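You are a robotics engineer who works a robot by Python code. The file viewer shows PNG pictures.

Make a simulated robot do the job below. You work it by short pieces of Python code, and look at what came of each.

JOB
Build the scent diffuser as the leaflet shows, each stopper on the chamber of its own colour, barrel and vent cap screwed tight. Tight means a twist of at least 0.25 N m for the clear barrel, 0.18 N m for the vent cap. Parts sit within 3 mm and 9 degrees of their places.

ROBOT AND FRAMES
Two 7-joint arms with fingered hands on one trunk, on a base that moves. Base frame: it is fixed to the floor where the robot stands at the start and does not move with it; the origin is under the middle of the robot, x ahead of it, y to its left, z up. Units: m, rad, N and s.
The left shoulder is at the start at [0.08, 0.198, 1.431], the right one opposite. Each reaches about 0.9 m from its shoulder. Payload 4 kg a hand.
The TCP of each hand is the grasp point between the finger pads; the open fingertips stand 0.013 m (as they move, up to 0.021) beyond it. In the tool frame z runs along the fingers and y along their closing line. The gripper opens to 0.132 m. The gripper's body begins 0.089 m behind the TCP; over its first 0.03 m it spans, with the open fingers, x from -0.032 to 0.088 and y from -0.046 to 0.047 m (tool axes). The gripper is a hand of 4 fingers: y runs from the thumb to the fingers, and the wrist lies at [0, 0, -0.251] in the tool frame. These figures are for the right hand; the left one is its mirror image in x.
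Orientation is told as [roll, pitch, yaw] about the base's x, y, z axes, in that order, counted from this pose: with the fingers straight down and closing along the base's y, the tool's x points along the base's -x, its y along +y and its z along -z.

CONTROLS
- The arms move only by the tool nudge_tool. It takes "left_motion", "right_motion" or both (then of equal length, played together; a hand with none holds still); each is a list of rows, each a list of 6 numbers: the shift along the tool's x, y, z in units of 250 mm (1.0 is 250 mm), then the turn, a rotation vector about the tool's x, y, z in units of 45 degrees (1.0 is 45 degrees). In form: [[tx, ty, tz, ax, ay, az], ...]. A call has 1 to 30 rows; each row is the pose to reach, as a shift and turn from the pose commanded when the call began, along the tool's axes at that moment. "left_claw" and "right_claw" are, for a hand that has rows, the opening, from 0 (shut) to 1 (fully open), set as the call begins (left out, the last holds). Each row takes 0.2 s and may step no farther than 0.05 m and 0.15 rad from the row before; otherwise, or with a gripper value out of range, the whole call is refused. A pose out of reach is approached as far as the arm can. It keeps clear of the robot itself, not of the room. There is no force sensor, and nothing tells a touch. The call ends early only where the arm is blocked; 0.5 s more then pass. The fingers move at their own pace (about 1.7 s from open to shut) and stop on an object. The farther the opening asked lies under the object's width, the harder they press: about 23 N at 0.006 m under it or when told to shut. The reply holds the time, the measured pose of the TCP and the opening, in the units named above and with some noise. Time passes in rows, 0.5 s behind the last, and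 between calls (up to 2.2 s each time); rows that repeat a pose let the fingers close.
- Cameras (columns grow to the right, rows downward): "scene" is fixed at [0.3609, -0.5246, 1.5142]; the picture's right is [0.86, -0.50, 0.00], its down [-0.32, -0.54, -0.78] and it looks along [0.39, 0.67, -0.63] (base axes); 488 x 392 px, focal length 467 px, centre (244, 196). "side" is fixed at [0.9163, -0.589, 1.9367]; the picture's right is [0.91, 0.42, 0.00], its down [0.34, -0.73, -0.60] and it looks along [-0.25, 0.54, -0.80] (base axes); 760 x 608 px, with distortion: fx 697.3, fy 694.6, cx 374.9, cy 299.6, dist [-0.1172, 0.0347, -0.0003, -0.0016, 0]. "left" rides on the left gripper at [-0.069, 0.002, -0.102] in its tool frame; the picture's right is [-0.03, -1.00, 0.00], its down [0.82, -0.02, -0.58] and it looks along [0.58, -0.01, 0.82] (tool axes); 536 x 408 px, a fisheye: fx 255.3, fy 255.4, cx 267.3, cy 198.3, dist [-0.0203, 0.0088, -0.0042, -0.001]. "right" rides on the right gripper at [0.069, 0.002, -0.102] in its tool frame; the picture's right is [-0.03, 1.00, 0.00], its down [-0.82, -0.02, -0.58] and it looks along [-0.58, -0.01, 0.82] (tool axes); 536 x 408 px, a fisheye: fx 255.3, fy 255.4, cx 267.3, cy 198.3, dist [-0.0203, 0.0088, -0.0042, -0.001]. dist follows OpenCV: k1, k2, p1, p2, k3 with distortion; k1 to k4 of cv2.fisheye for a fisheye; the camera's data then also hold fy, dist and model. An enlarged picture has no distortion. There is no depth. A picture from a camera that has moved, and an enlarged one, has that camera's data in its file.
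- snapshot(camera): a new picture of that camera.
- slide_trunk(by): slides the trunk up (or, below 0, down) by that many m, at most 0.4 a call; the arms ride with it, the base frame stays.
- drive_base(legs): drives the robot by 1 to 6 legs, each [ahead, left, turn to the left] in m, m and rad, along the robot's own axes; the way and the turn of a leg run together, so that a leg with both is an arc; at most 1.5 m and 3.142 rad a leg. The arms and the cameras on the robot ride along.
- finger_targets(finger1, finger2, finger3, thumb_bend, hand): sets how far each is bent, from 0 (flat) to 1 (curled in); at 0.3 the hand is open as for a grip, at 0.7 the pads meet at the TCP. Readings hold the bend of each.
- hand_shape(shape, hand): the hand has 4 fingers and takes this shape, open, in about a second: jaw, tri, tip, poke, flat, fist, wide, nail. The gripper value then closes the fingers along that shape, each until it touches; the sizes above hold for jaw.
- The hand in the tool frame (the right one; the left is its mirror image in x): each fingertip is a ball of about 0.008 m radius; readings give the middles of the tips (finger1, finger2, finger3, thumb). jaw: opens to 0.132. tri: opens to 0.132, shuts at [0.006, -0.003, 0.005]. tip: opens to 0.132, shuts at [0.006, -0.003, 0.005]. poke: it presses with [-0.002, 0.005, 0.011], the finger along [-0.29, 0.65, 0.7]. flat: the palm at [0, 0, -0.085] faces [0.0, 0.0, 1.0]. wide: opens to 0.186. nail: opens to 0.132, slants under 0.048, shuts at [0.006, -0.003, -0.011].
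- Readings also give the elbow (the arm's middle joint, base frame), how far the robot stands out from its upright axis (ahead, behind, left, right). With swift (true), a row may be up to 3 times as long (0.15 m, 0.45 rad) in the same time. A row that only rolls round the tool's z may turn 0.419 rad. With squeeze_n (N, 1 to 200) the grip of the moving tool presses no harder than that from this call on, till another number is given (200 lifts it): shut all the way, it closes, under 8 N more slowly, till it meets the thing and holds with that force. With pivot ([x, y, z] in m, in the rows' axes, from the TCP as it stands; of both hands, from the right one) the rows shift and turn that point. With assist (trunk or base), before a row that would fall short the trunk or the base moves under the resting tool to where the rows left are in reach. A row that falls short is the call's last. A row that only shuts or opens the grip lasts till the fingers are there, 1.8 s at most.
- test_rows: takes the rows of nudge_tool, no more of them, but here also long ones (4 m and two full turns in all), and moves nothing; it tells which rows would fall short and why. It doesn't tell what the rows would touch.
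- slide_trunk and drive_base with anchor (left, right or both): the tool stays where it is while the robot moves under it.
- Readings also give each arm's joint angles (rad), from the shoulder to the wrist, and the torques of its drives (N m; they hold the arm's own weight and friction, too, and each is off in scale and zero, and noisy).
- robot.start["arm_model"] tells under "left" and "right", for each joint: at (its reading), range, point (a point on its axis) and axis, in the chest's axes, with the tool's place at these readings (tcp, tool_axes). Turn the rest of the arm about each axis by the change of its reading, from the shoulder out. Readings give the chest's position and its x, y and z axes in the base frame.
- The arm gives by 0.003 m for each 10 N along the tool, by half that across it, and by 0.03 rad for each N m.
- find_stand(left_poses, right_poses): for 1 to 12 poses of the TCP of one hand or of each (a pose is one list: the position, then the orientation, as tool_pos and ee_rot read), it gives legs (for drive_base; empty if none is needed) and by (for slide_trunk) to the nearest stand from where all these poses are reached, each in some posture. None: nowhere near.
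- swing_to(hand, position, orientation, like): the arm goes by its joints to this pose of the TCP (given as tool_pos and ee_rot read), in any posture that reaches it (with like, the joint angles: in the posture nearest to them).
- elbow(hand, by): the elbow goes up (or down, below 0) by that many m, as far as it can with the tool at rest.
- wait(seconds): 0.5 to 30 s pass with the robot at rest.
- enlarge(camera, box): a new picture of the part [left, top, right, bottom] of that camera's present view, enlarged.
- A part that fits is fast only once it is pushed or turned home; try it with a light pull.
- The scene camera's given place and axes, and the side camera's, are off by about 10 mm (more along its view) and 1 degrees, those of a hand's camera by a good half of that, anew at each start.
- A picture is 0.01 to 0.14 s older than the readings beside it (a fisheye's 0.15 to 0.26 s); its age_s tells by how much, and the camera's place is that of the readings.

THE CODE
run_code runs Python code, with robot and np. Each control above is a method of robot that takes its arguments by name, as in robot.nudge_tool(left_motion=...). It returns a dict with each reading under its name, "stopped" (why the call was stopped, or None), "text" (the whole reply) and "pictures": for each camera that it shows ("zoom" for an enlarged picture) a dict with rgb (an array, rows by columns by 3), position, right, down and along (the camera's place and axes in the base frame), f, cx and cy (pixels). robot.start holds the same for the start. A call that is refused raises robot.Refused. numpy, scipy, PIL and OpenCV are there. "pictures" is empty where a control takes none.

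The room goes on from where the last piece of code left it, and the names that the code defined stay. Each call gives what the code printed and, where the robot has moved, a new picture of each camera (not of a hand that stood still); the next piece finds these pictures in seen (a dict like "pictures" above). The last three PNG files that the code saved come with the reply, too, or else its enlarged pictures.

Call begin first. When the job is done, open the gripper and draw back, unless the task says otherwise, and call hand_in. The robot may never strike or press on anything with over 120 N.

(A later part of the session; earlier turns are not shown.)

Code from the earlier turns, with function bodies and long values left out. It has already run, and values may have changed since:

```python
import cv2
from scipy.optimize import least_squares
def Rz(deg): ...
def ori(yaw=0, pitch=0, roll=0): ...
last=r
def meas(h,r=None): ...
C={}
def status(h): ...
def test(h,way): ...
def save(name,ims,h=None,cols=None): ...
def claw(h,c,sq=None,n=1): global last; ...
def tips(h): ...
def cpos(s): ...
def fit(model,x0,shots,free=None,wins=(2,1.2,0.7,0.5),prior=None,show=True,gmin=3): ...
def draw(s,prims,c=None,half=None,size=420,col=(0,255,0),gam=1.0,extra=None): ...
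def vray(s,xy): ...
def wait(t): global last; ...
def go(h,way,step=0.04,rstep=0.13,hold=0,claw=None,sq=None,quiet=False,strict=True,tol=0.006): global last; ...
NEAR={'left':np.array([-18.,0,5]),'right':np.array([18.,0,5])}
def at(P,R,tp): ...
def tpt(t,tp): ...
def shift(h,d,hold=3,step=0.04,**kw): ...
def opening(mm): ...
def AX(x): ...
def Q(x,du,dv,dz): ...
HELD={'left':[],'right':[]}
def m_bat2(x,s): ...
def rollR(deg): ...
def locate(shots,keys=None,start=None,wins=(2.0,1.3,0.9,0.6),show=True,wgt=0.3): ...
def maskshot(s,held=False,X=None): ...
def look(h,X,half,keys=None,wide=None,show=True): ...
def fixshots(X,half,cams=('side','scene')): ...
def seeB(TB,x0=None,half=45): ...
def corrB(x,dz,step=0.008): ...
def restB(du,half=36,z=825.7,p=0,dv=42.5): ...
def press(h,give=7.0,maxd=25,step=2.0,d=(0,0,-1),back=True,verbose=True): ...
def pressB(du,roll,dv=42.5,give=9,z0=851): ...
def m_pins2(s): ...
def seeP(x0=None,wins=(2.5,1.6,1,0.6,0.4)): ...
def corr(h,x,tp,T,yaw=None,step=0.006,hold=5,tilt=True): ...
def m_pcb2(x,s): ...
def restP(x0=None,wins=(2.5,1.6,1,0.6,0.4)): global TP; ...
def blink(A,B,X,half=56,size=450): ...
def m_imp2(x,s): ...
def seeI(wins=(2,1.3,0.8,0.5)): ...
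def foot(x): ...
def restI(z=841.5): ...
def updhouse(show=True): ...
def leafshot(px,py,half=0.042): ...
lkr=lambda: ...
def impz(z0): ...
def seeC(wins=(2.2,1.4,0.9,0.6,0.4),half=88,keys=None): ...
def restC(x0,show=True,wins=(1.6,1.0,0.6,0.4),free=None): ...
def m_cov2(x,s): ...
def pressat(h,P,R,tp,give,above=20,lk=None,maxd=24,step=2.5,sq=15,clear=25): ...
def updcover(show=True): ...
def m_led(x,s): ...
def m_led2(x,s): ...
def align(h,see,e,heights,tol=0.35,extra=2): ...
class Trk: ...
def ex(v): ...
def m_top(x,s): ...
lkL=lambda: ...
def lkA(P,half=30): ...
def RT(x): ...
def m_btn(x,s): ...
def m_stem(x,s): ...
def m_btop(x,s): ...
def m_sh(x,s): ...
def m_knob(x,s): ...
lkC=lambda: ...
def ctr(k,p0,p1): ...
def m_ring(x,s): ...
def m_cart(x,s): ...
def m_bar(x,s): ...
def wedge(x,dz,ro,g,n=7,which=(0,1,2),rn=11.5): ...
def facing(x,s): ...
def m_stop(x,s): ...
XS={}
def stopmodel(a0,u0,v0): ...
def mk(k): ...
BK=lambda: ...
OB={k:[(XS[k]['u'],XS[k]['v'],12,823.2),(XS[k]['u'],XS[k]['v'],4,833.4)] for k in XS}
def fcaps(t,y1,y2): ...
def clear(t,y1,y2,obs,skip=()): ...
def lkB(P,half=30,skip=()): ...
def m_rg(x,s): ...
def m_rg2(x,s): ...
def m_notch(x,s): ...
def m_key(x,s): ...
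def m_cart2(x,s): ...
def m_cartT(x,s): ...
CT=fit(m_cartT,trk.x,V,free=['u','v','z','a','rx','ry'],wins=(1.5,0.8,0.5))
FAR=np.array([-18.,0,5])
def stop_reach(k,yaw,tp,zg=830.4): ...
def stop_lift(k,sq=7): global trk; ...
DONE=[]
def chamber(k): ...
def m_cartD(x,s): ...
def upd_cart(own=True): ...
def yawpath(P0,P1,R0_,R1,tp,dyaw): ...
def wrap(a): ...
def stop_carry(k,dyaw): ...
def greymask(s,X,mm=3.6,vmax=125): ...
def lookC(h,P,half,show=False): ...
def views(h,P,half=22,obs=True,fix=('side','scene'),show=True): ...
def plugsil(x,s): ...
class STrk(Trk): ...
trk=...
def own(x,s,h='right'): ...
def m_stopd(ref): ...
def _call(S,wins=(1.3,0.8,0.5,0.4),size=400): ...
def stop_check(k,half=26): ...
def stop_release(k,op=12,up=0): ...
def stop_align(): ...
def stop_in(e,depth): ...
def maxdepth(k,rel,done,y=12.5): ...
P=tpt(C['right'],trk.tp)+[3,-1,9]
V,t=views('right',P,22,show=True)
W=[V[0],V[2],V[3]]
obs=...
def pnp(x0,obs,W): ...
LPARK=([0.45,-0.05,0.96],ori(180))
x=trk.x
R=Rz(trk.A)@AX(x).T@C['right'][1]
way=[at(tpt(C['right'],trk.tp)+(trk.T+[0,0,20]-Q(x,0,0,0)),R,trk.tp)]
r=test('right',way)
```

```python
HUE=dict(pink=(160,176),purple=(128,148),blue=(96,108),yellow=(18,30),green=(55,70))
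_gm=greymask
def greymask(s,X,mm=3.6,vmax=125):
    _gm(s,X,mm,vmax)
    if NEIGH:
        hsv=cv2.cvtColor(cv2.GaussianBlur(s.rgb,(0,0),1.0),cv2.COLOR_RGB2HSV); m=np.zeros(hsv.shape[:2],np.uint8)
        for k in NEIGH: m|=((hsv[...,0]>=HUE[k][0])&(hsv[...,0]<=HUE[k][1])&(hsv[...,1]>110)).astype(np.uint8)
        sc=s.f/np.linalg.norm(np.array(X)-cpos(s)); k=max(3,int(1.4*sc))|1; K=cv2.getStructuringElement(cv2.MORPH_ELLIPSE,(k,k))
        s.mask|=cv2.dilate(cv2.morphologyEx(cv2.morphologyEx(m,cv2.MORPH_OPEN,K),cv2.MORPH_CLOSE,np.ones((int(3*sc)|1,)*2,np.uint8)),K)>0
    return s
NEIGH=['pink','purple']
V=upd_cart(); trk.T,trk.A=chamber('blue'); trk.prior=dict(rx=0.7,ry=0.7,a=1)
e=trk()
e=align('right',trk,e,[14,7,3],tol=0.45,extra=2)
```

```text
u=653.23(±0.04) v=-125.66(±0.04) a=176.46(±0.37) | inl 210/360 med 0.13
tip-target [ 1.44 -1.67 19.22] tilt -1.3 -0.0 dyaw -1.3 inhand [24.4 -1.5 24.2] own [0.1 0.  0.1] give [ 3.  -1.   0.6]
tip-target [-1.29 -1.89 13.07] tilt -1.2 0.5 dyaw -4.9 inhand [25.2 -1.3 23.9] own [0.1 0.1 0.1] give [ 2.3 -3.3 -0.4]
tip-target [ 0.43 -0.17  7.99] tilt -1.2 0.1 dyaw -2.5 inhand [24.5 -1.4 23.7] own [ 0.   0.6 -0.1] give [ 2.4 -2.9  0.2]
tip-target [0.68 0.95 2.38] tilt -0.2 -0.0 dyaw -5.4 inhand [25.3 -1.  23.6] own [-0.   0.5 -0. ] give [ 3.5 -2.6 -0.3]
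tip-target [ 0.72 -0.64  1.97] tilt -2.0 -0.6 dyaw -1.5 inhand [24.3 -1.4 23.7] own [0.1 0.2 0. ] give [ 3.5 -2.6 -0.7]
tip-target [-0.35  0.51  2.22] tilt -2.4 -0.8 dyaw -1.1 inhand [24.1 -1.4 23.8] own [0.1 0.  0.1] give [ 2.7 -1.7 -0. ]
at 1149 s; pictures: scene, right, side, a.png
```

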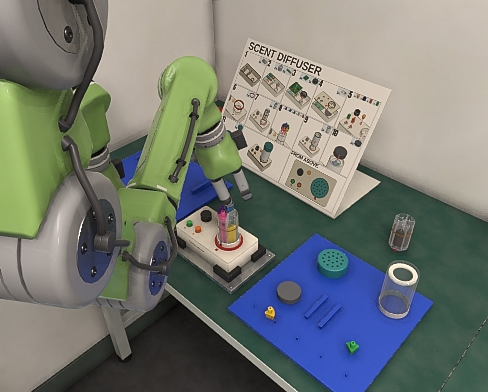

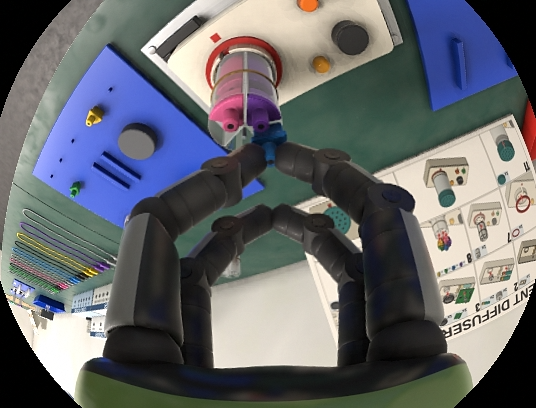

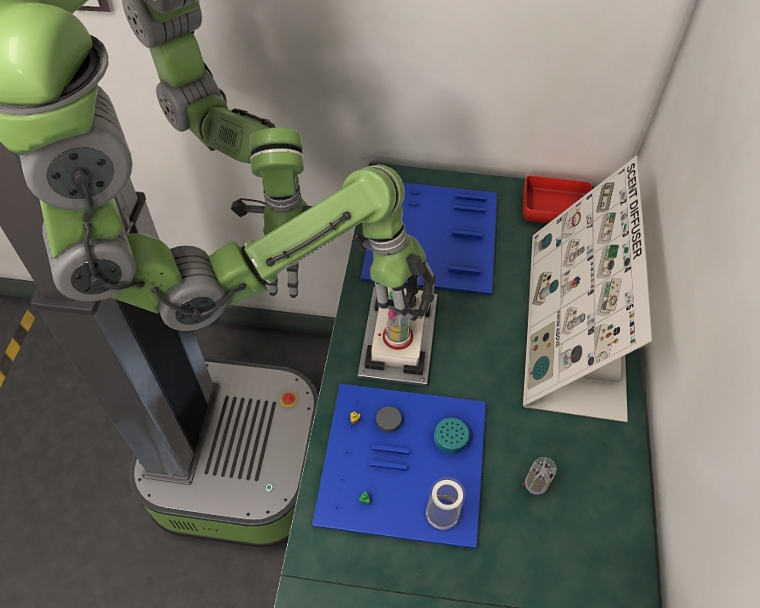

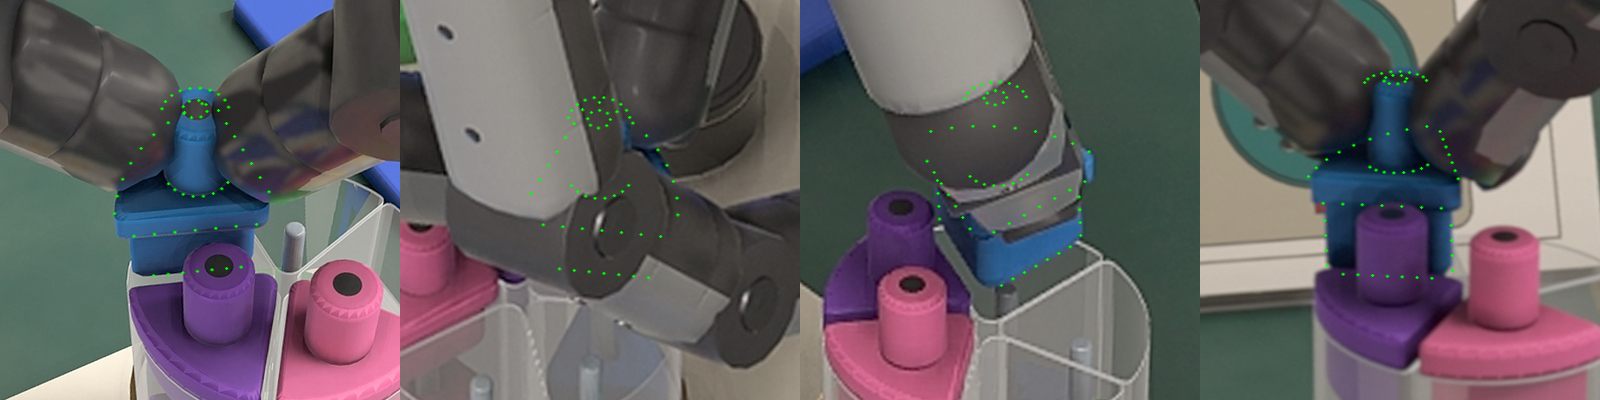

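```python
x=dict(trk.x); x.update(rx=-1.0,ry=0,a=trk.A-2.0)
corr('right',x,trk.tp,trk.T+[0,0,1.8],yaw=trk.A); e=trk()
e=stop_in(e,7.0)
```

```text
tip-target [-0.33  0.26  1.6 ] tilt -1.2 -0.9 dyaw -1.0 inhand [24.6 -1.1 23.9] own [0.  0.  0.1] give [ 2.7 -1.8 -0. ]
[-0.2  0.4 -0.3]
tip-target [-0.92  0.17 -1.4 ] tilt -0.7 -3.2 dyaw -0.7 inhand [24.4 -0.6 23.4] own [0.7 0.3 0. ] give [ 1.7 -2.2  0.2]
[-0.4  0.2  0.1]
[-1.1 -0.1  0.1]
[-0.7  0.1  0.2]
tip-target [ 1.26 -0.56 -7.53] tilt -0.7 -3.6 dyaw 4.2 inhand [23.5 -0.3 23.9] own [0.8 0.5 0. ] give [ 2.4 -2.5 -0.1]
at 1159 s; pictures: scene, right, side, a.png
```

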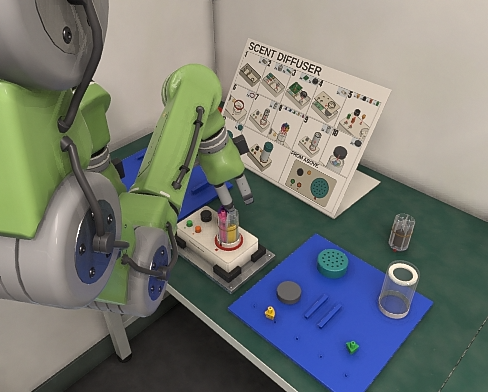

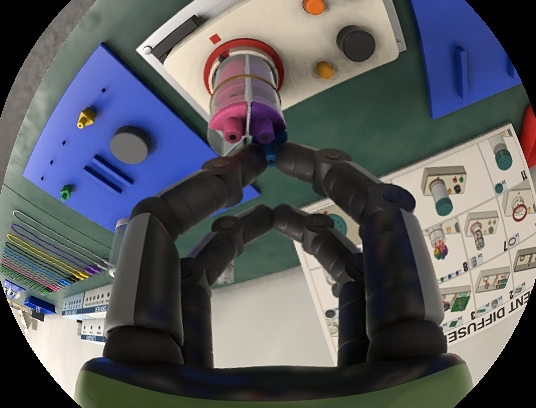

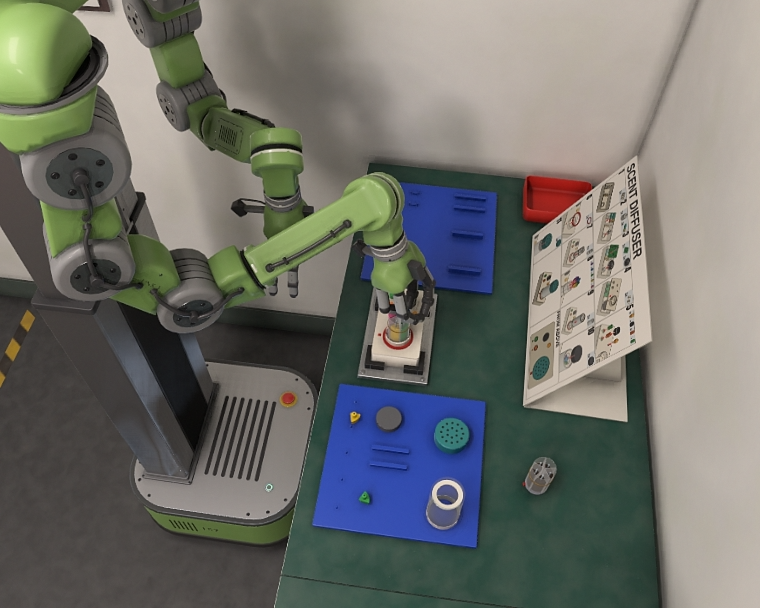

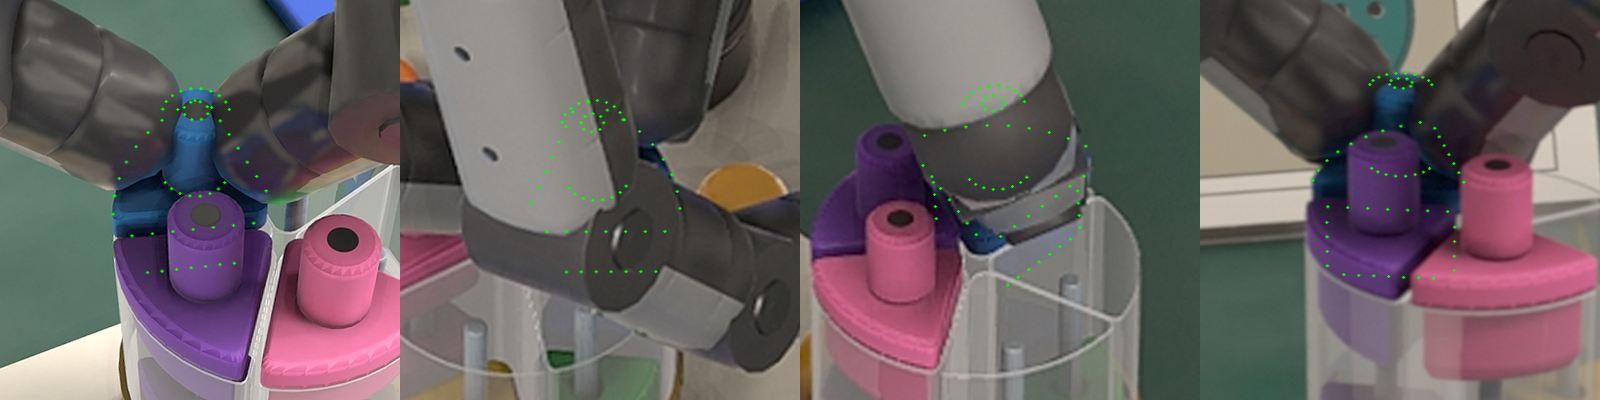

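```python
claw('right',opening(11)); wait(0.5); HELD['right']=[]
shift('right',[0,0,14],step=0.003,hold=0); shift('right',[0,0,25],step=0.01,hold=0)
go('right',[at(Q(CT,0,0,125),ori(-40),NEAR['right'])],hold=4,quiet=True)
DONE.append('blue'); x=stop_check('blue')
G=np.array([XS['yellow']['u'],XS['yellow']['v'],830.4])
print([(y,clear(at(G,ori(y),FAR),16,16,OB,['yellow'])) for y in (-20,-10,0)],[(r,float(maxdepth('yellow',r,DONE))) for r in range(-90,-44,5)])
```

```text
blue off its seat [0.44 0.17 0.55] tilt 0.4 -0.4 dyaw -0.2
[(-20, (np.float64(26.0), 'filt')), (-10, (np.float64(28.8), 'filt')), (0, (np.float64(31.5), 'filt'))] [(-90, 0.0), (-85, 0.5), (-80, 1.0), (-75, 2.0), (-70, 3.5), (-65, 10.0), (-60, 10.0), (-55, 10.0), (-50, 6.5), (-45, 4.5)]
at 1164 s; pictures: scene, right, side, a.png
```

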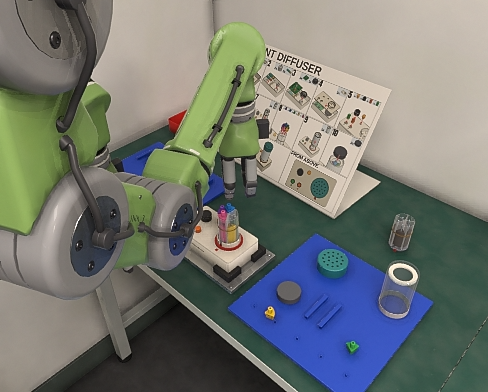

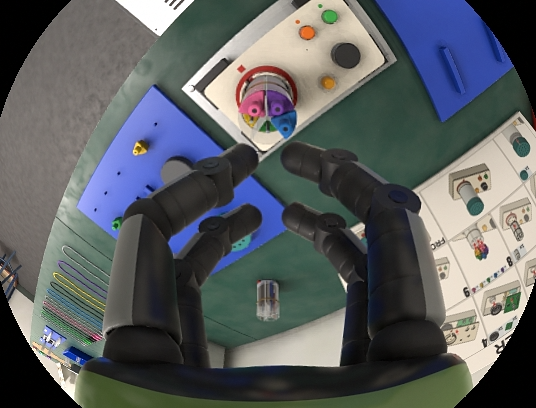

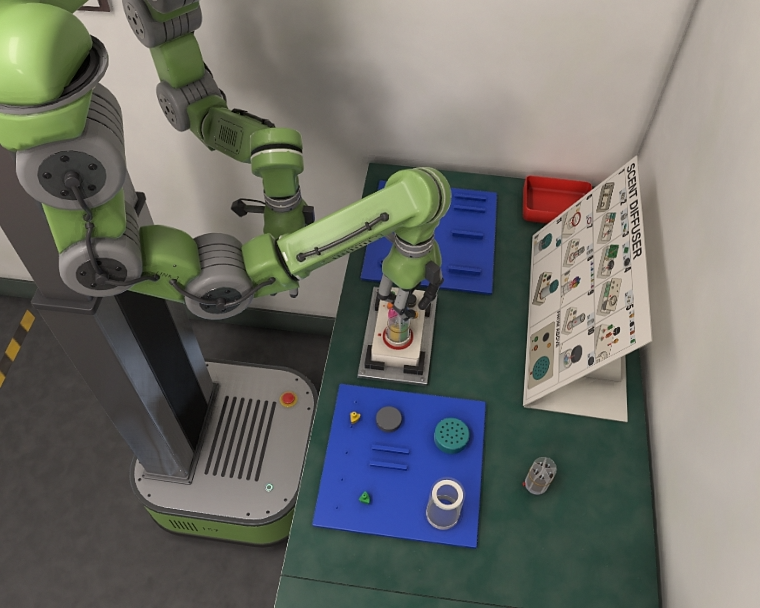

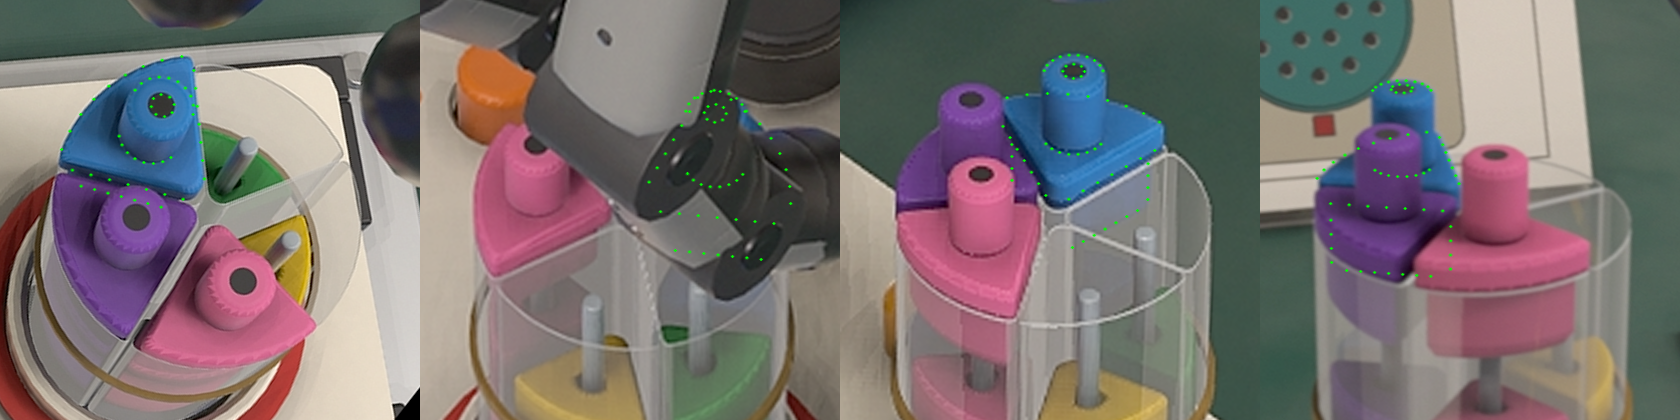

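```python
def maxdepth2(k,yaw,tp,done,y=12.5):
    T,a=chamber(k); obs={d:[(*chamber(d)[0][:2],3.95,T[2]+13.5)] for d in done}; best=-1
    for dep in np.arange(0,10.3,0.5):
        t=at(T+[0,0,20.7-dep],ori(yaw),tp); yy=(9.8,5) if tp[0]>0 else (5,9.8)
        if min(clear(t,*yy,obs)[0],clear(t,y,y,obs)[0])<0: break
        best=dep
    return float(best)
print([(y,maxdepth2('yellow',y,FAR,DONE)) for y in range(-90,-65,4)])
LPARK=([0.47,-0.05,0.96],ori(180))
G=stop_reach('yellow',-8,FAR,zg=830.6)
print((G-tpt(meas('right'),FAR)).round(1))
```

```text
[(-90, 4.0), (-86, 10.0), (-82, 10.0), (-78, 10.0), (-74, 8.0), (-70, 5.5), (-66, 4.5)]
high [-0.8  3.2 -0.3]
above [-1.55 -1.07  0.1 ]
 err [-1.02 -1.18 -2.43]
 err [-0.68 -0.15  2.4 ]
 err [ 0.8   0.02 -0.99]
 err [ 0.95  0.73 -0.57]
final [ 0.96  0.67 -0.57] [[17.4, 16.0, 4.5], [-18.6, 14.9, 5.1], [-18.5, -14.7, 4.5], [18.0, -14.7, 4.9]]
[ 0.6  1.5 -0.2]
at 1175 s; pictures: scene, right, side, a.png
```

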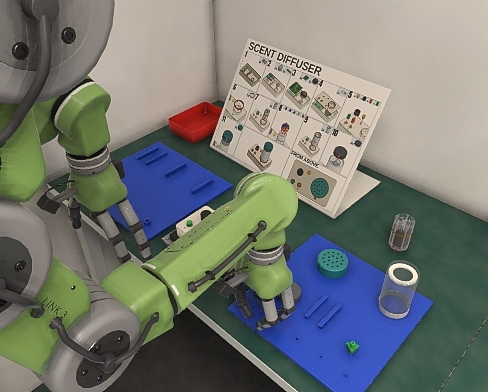

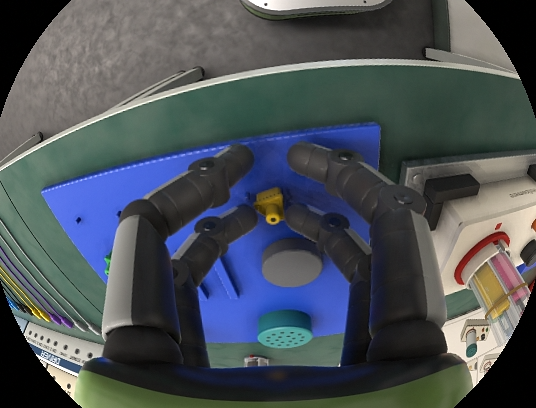

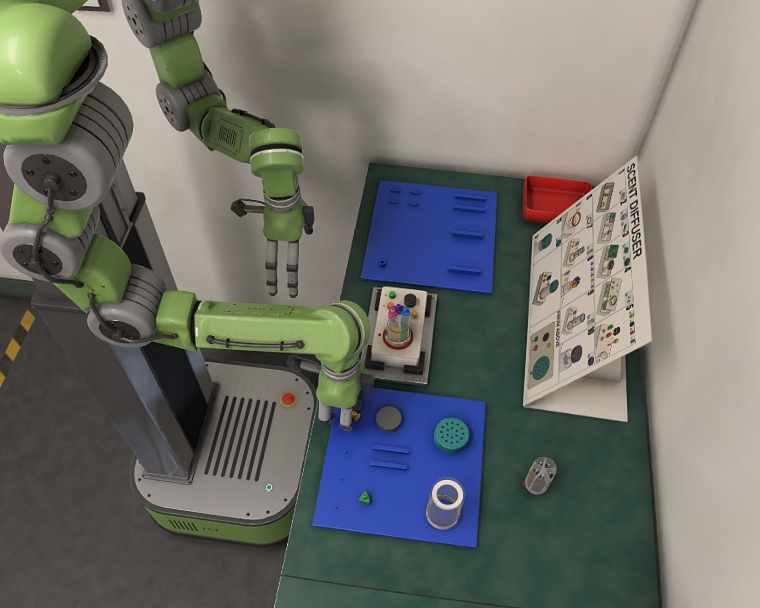

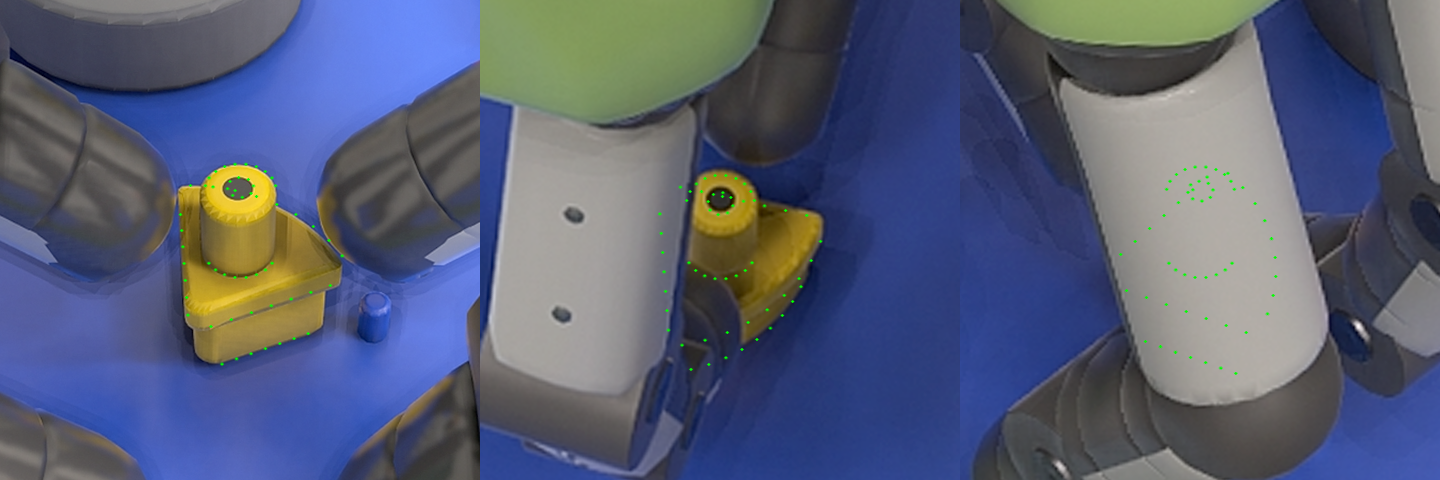

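```python
shift('right',[0.7,0.9,-0.2],hold=4)
S,t=lkB(G-[0,0,8],24)(); print((G-tpt(t,FAR)).round(2),(G-tpt(meas('right'),FAR)).round(1))
NEIGH=[]
stop_lift('yellow'); trk.A=0
```

```text
[-1.05 -0.38 -0.82] [-1.   0.3 -0. ]
closed 0.0001 [[18.6, 6.6, 4.9], [-18.3, 11.1, 4.8], [-18.4, -8.2, 4.8], [18.4, -3.5, 5.0]]
u=594.64(±0.18) v=-282.76(±0.30) z=810.27(±0.22) a=-38.92(±1.38) rx=5.66(±1.11) ry=-3.82(±0.64) | inl 36/178 med 0.09
u=594.35(±0.16) v=-282.29(±0.41) z=825.39(±0.23) a=-38.68(±1.17) rx=5.18(±1.11) ry=-2.75(±0.47) | inl 42/178 med 0.11
[-17.2   1.1  26. ] [[18.6, 6.6, 4.9], [-18.3, 11.1, 4.8], [-18.4, -8.2, 4.8], [18.4, -3.5, 5.0]]
at 1180 s; pictures: scene, right, side, a.png
```

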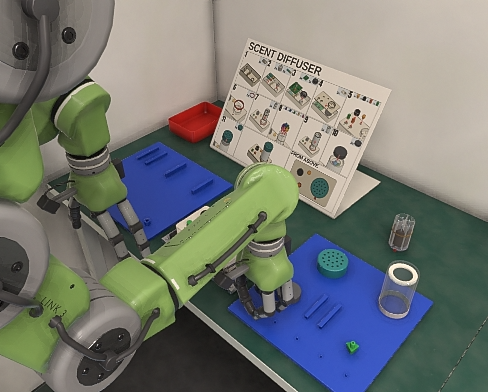

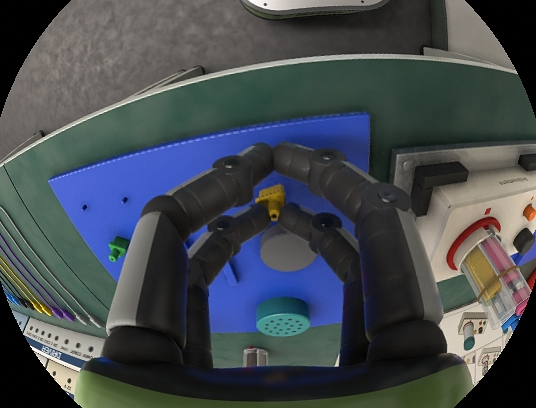

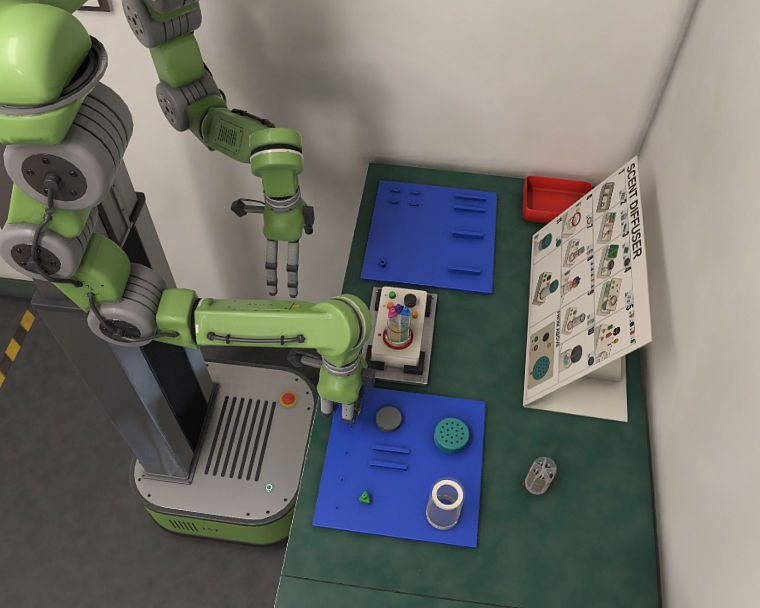

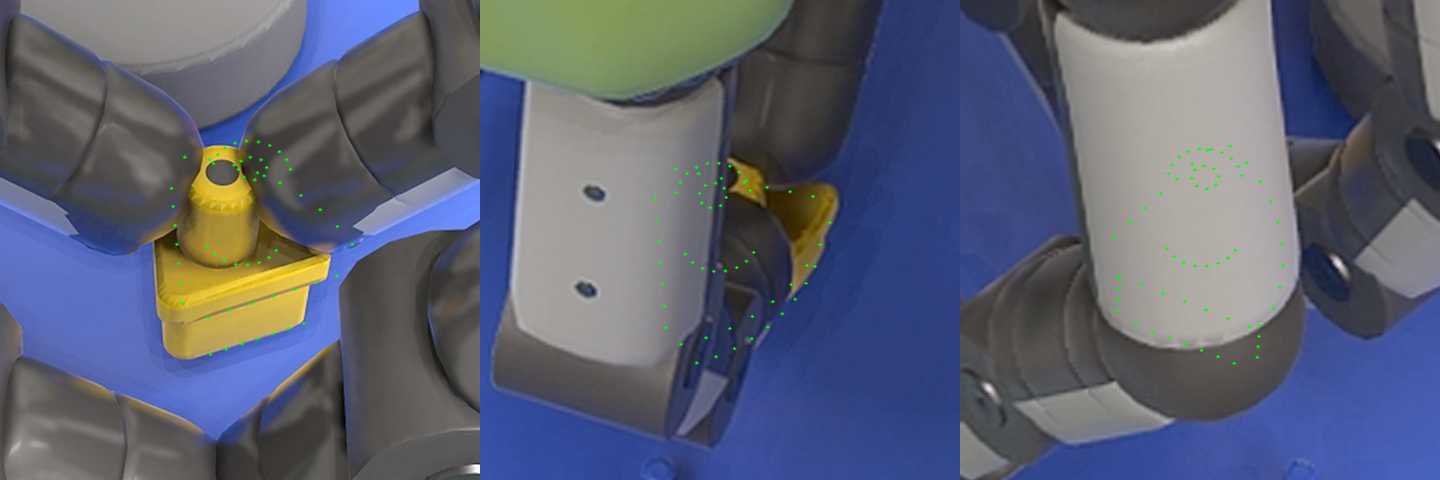

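```python
Pv=Q(trk.x,0,0,12); S,t=lkB(Pv,24)(); draw(S[0],[],Pv,24,480)
obs=[((0,0,23.7),0,(222,172)),((-9.2,-0.5,10.2),0,(168,323)),((-7.5,-0.4,0),0,(178,359)),((4.3,-10.7,10.2),0,(329,277)),((3.6,-8.7,0.2),0,(303,325)),((4.3,-10.7,13.2),0,(329,256))]
g=dict(XS['yellow'],z=825.4); x=pnp(g,obs,[S[0]])
m=m_stopd(x); greymask(S[0],Pv); x=fit(m,x,[S[0]],free=['u','v','z','a','rx','ry'],wins=(1,0.7,0.5),prior=dict(u=1,v=1,z=0.5,rx=2,ry=2,a=3)); trk.keep(x,t); print(trk.tp)
im=draw(S[0],m(x,S[0]),Pv,24,400)
def stop_carry(k,dyaw,hh=19):
    T,a=chamber(k); x=trk.x; dy=dyaw+wrap(a-x['a']-dyaw); P0=Q(x,0,0,0); P0[2]=960; R0_=C['right'][1]
    R=Rz(a-x['a'])@R0_
    go('right',[at(P0,R0_,trk.tp)],step=0.02,quiet=True)
    go('right',yawpath(P0,T+[0,0,40],R0_,R,trk.tp,dy)+[at(T+[0,0,hh],R,trk.tp)],step=0.03,hold=5,quiet=True)
    V=upd_cart(); trk.T,trk.A=chamber(k); save('b.png',[draw(s,m_cartD(CT,s),Q(CT,0,0,65),34,400,gam=0.8) for s in V])
    return trk(wins=(2,1.3,0.8,0.5))
NEIGH=['pink','purple']
e=stop_carry('yellow',-72,21); save('c.png',[im])
```

```text
{'u': np.float64(594.59), 'v': np.float64(-280.82), 'z': np.float64(824.57), 'rx': np.float64(1.57), 'ry': np.float64(-2.11), 'a': np.float64(-42.37)} [0.2 0.3 0.2 0.1 0.1 0.4]
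u=594.49(±0.30) v=-280.64(±0.28) z=824.58(±0.46) a=-41.65(±1.19) rx=1.95(±0.95) ry=-1.65(±0.58) | inl 34/56 med 0.05
[-17.0978   2.7851  26.8323]
u=653.60(±0.05) v=-125.72(±0.04) a=176.85(±0.43) | inl 183/336 med 0.10
tip-target [ 3.46  0.17 19.99] tilt -0.7 -3.0 dyaw 2.7 inhand [-16.7   2.8  26.9] own [ 0.4 -1.1 -0. ] give [ 4.1 -0.3 -0.9]
at 1185 s; pictures: scene, right, side, b.png, a.png, c.png
```

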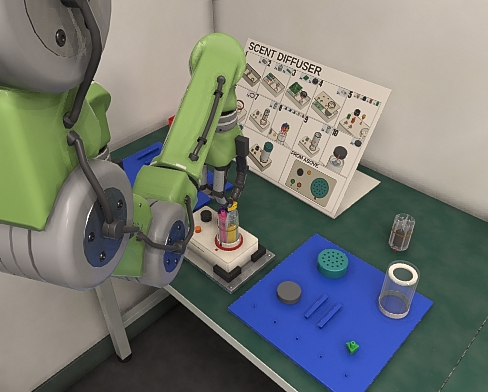

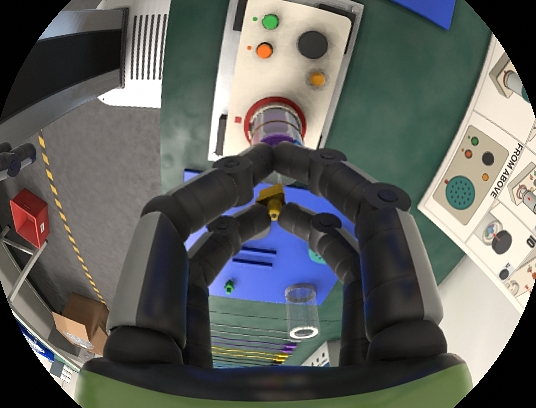

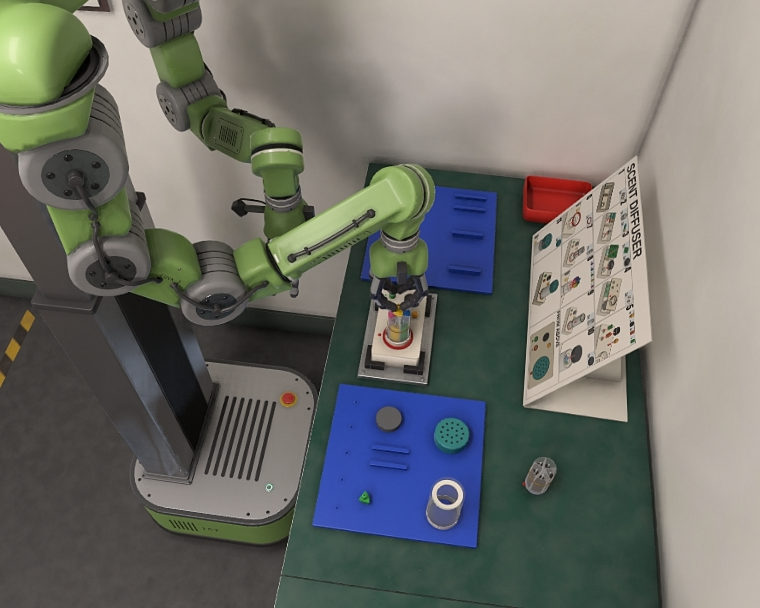

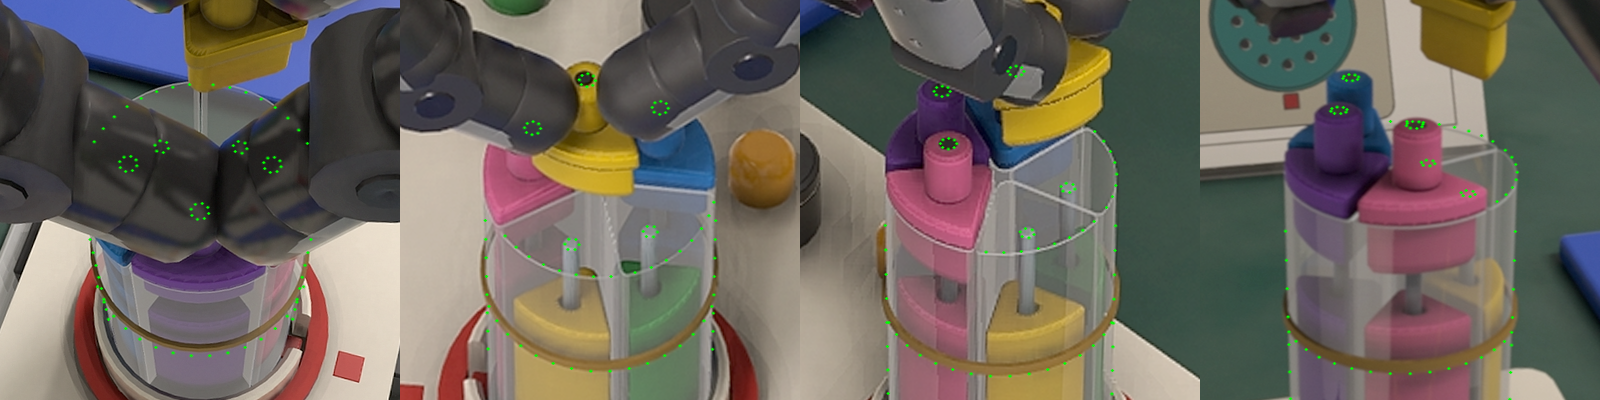

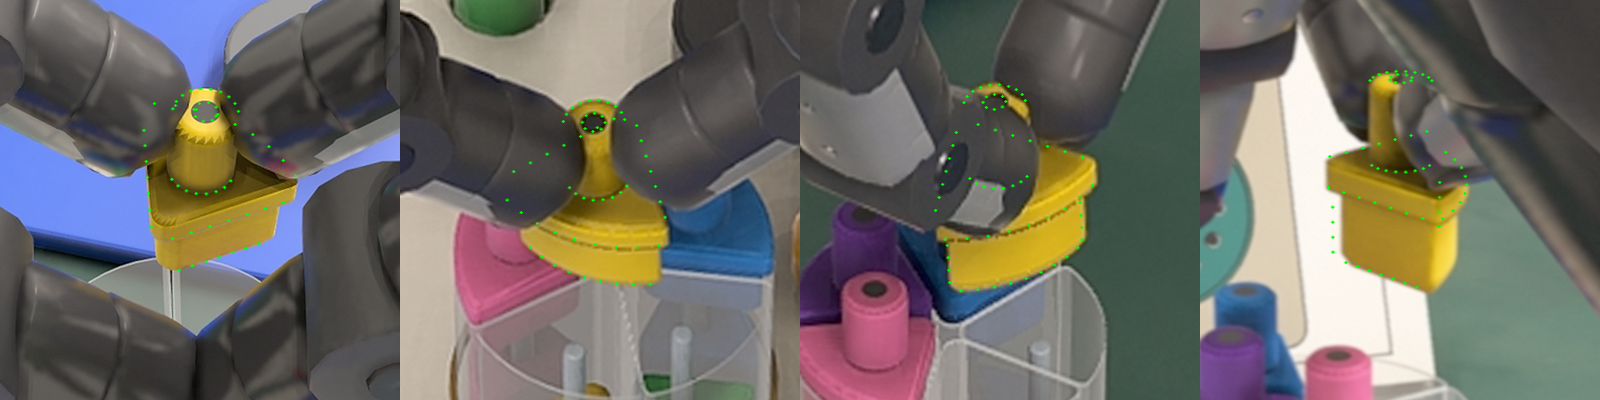

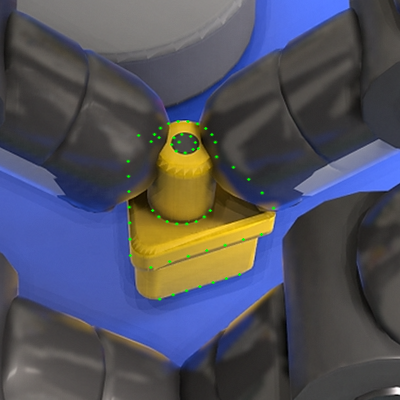

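```python
NEIGH=['pink','purple','blue']
x=dict(trk.x); x['rx']*=0.8; x['ry']*=0.8
corr('right',x,trk.tp,trk.T+[0,0,15],yaw=x['a']+wrap(trk.A-x['a'])); e=trk()
e=align('right',trk,e,[8,4.5],tol=0.45,extra=2)
```

```text
tip-target [-0.08 -1.42 15.04] tilt 0.3 -1.6 dyaw 1.2 inhand [-16.4   3.   26.4] own [ 0.  -0.1  0.7] give [ 3.6 -2.2 -1.3]
tip-target [-0.47  1.45  9.63] tilt 0.1 -1.6 dyaw 0.4 inhand [-16.6   3.   26.7] own [ 0.2 -1.   0.1] give [ 3.2 -0.4  0.6]
tip-target [-1.05 -0.91  4.29] tilt -0.1 -1.3 dyaw 0.2 inhand [-16.5   2.9  26.6] own [ 0.3 -0.6  0.1] give [ 2.3 -1.5  0.2]
tip-target [ 0.44 -0.22  3.51] tilt 0.1 -0.9 dyaw 0.1 inhand [-16.5   2.8  26.6] own [ 0.2 -0.7  0. ] give [ 2.8 -1.7 -0.3]
at 1191 s; pictures: scene, right, side, a.png
```

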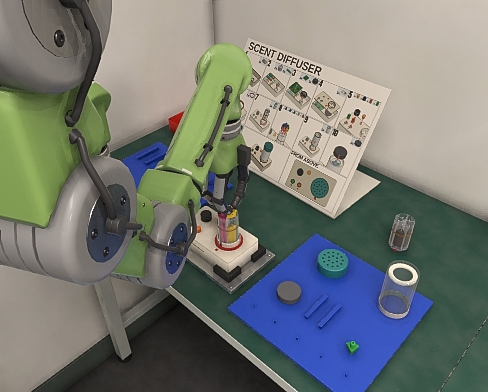

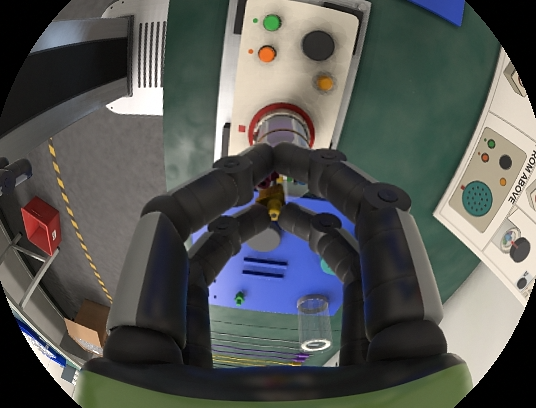

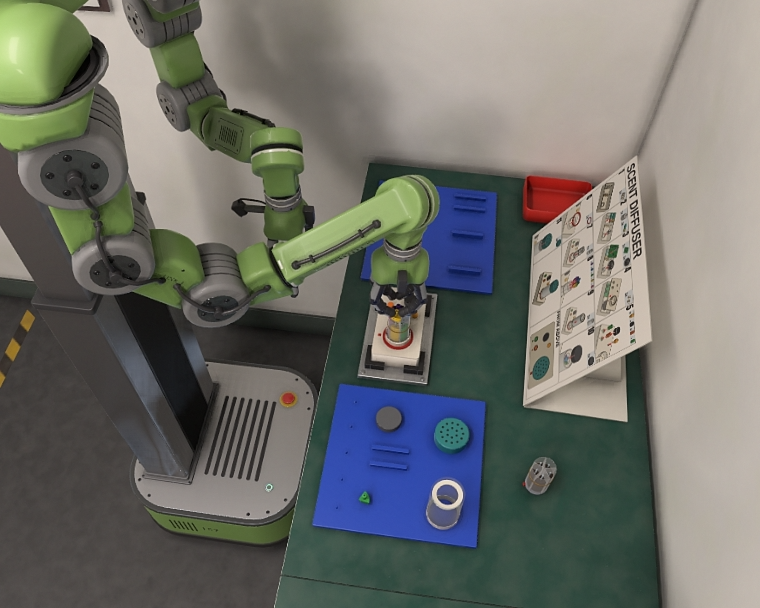

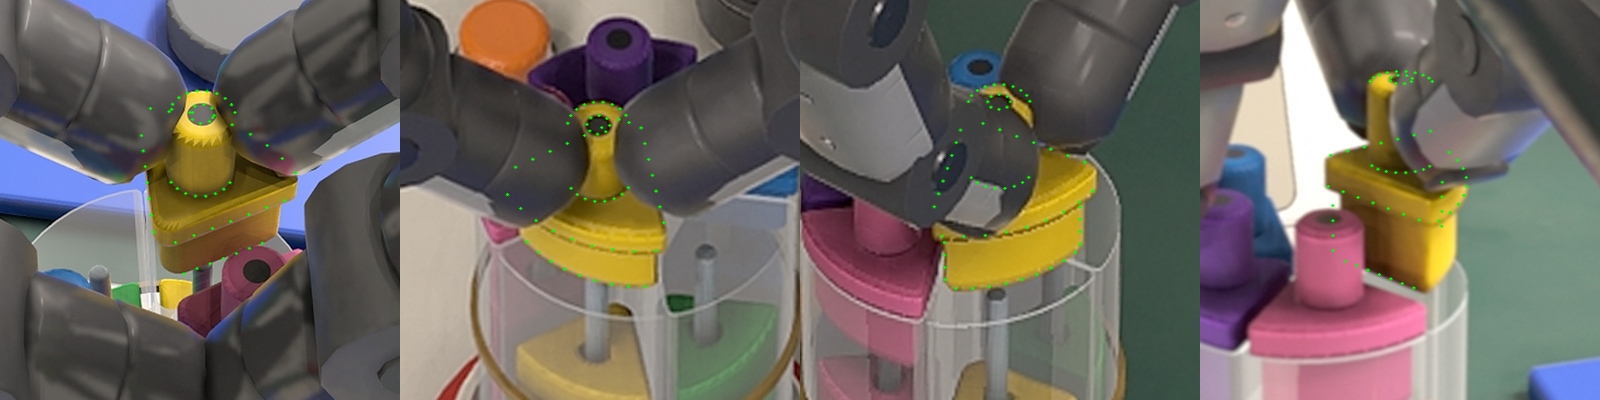

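```python
e=stop_in(e,7.5)
```

```text
[ 0.5  0.4 -0.7]
tip-target [ 0.55  0.4  -0.98] tilt -0.1 -0.6 dyaw -0.5 inhand [-16.2   2.7  26.3] own [ 0.6 -0.  -0. ] give [ 3.4 -1.4  0.7]
[ 1.2  0.7 -0.5]
[ 0.5  0.3 -0. ]
[0.4 0.1 0. ]
tip-target [ 0.2  -0.03 -7.66] tilt -0.2 -0.4 dyaw -0.8 inhand [-16.3   2.7  26.4] own [ 0.3 -0.3  0. ] give [ 3.3 -1.5  0.6]
at 1199 s; pictures: scene, right, side, a.png
```

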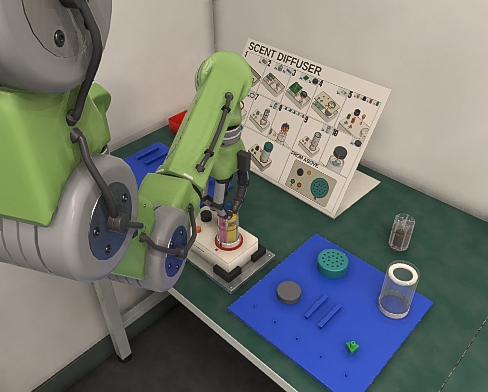

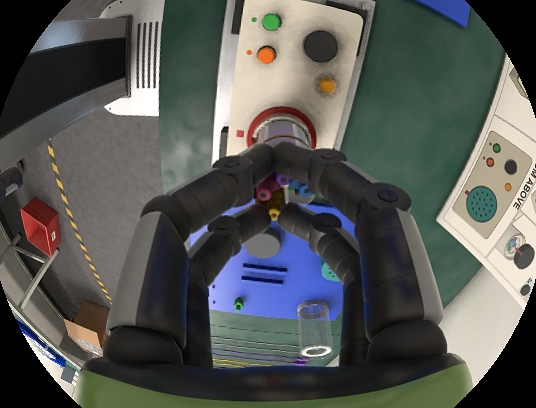

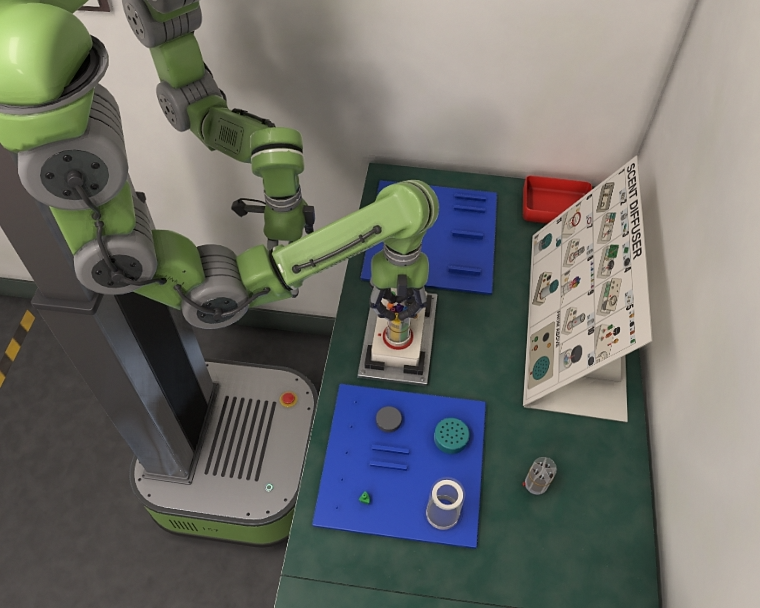

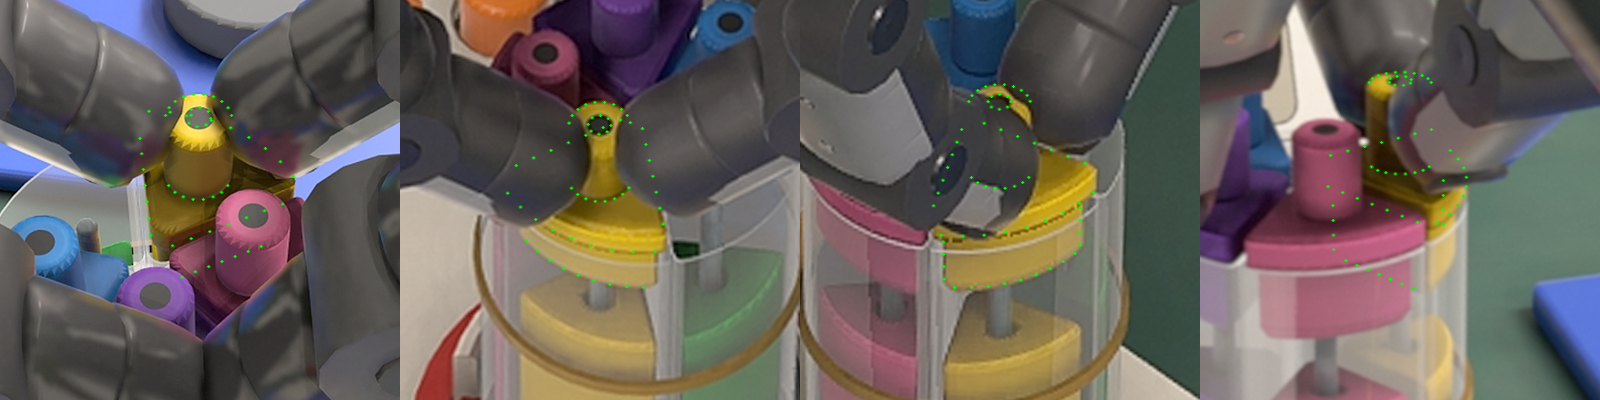

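```python
x=stop_release('yellow',op=11)
T,a=chamber('green')
print(test('right',[at(T+[0,0,70],ori(-129),FAR),at(T+[0,0,18],ori(-129),FAR),at(T+[0,0,18],ori(-137),FAR)]))
print(last['right_joint angles'],[j['range'] for j in robot.start['arm_model']['right']['joints']] if 'joints' in robot.start['arm_model']['right'] else robot.start['arm_model']['right'].keys())
```

```text
yellow off its seat [-0.4  -0.15  0.27] tilt 0.3 -0.5 dyaw -0.3
right hand would fall short: row 4, 5 (row 4: joint 7 at its end (1 is at the shoulder); short by 0.032 m and 0.0 rad; another posture of the arm reaches the last pose; with assist the robot looks for a place from which the rows are in reach)
right fingertips at the last pose, as now bent (base frame): [[0.705, 0.096, 0.94], [0.687, 0.065, 0.94], [0.664, 0.078, 0.94], [0.681, 0.109, 0.94]]
[-0.449, -0.072, 0.623, 1.435, 2.019, 2.707, 2.283] dict_keys(['at', 'range', 'point', 'axis', 'slides', 'tcp', 'tool_axes'])
at 1203 s; pictures: scene, right, side, a.png
```

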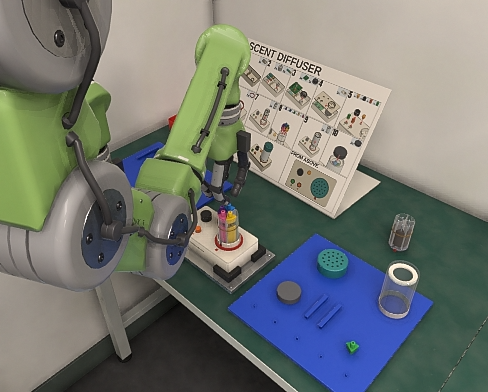

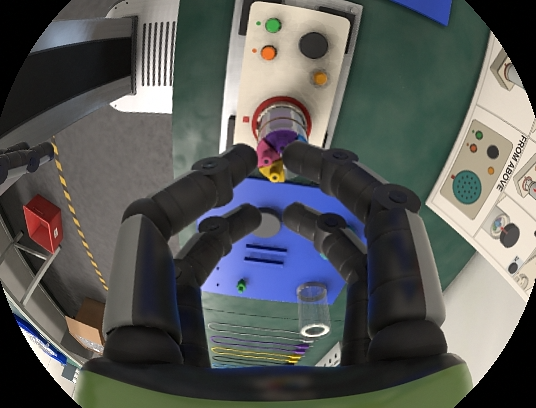

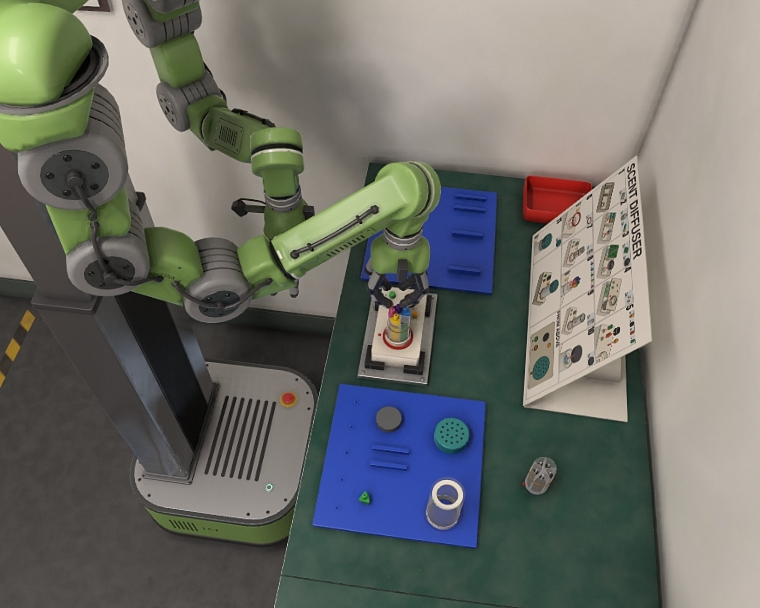

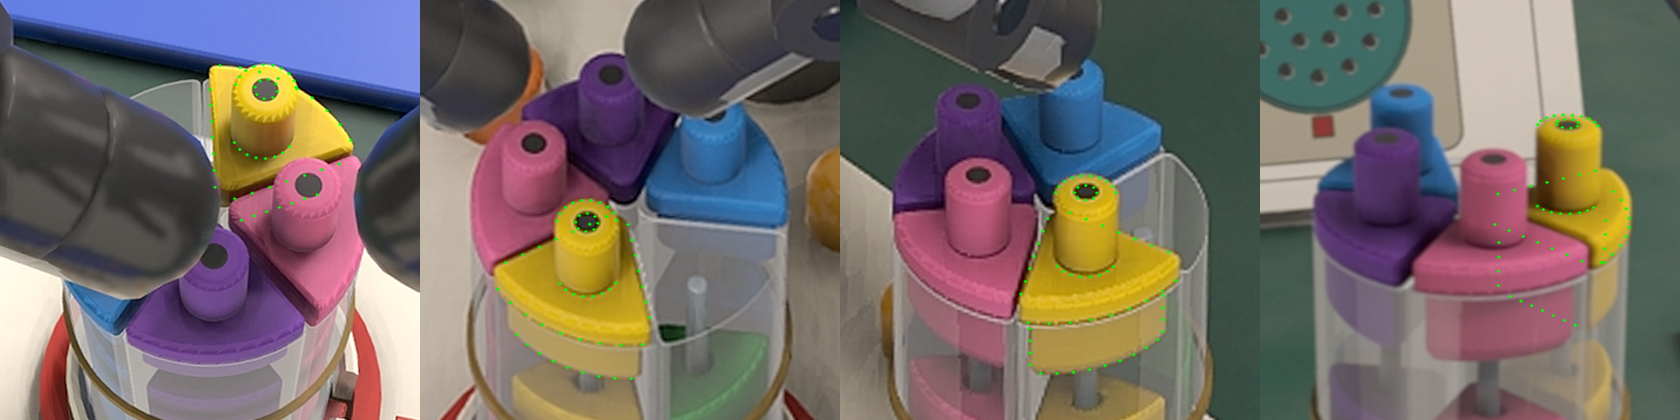

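```python
NEIGH=[]
go('right',[([0.65,-0.17,0.99],ori(-60)),([0.65,-0.30,0.98],ori(25))],quiet=True)
G=stop_reach('green',115.3,FAR,zg=830.7)
print((G-tpt(meas('right'),FAR)).round(1))
```

```text
high [-2.   2.2 -2.5]
above [ 0.59 -0.52  2.18]
 err [-0.88 -0.11 -1.38]
 err [-0.26  0.06 -0.7 ]
 err [ 0.29 -0.04  0.52]
 err [ 0.19 -0.42  0.16]
final [ 0.17 -0.45  0.19] [[18.2, 15.7, 6.0], [-17.2, 15.1, 3.8], [-18.0, -15.4, 5.7], [18.3, -15.0, 5.1]]
[0.  0.1 1.1]
at 1219 s; pictures: scene, right, side, a.png
```

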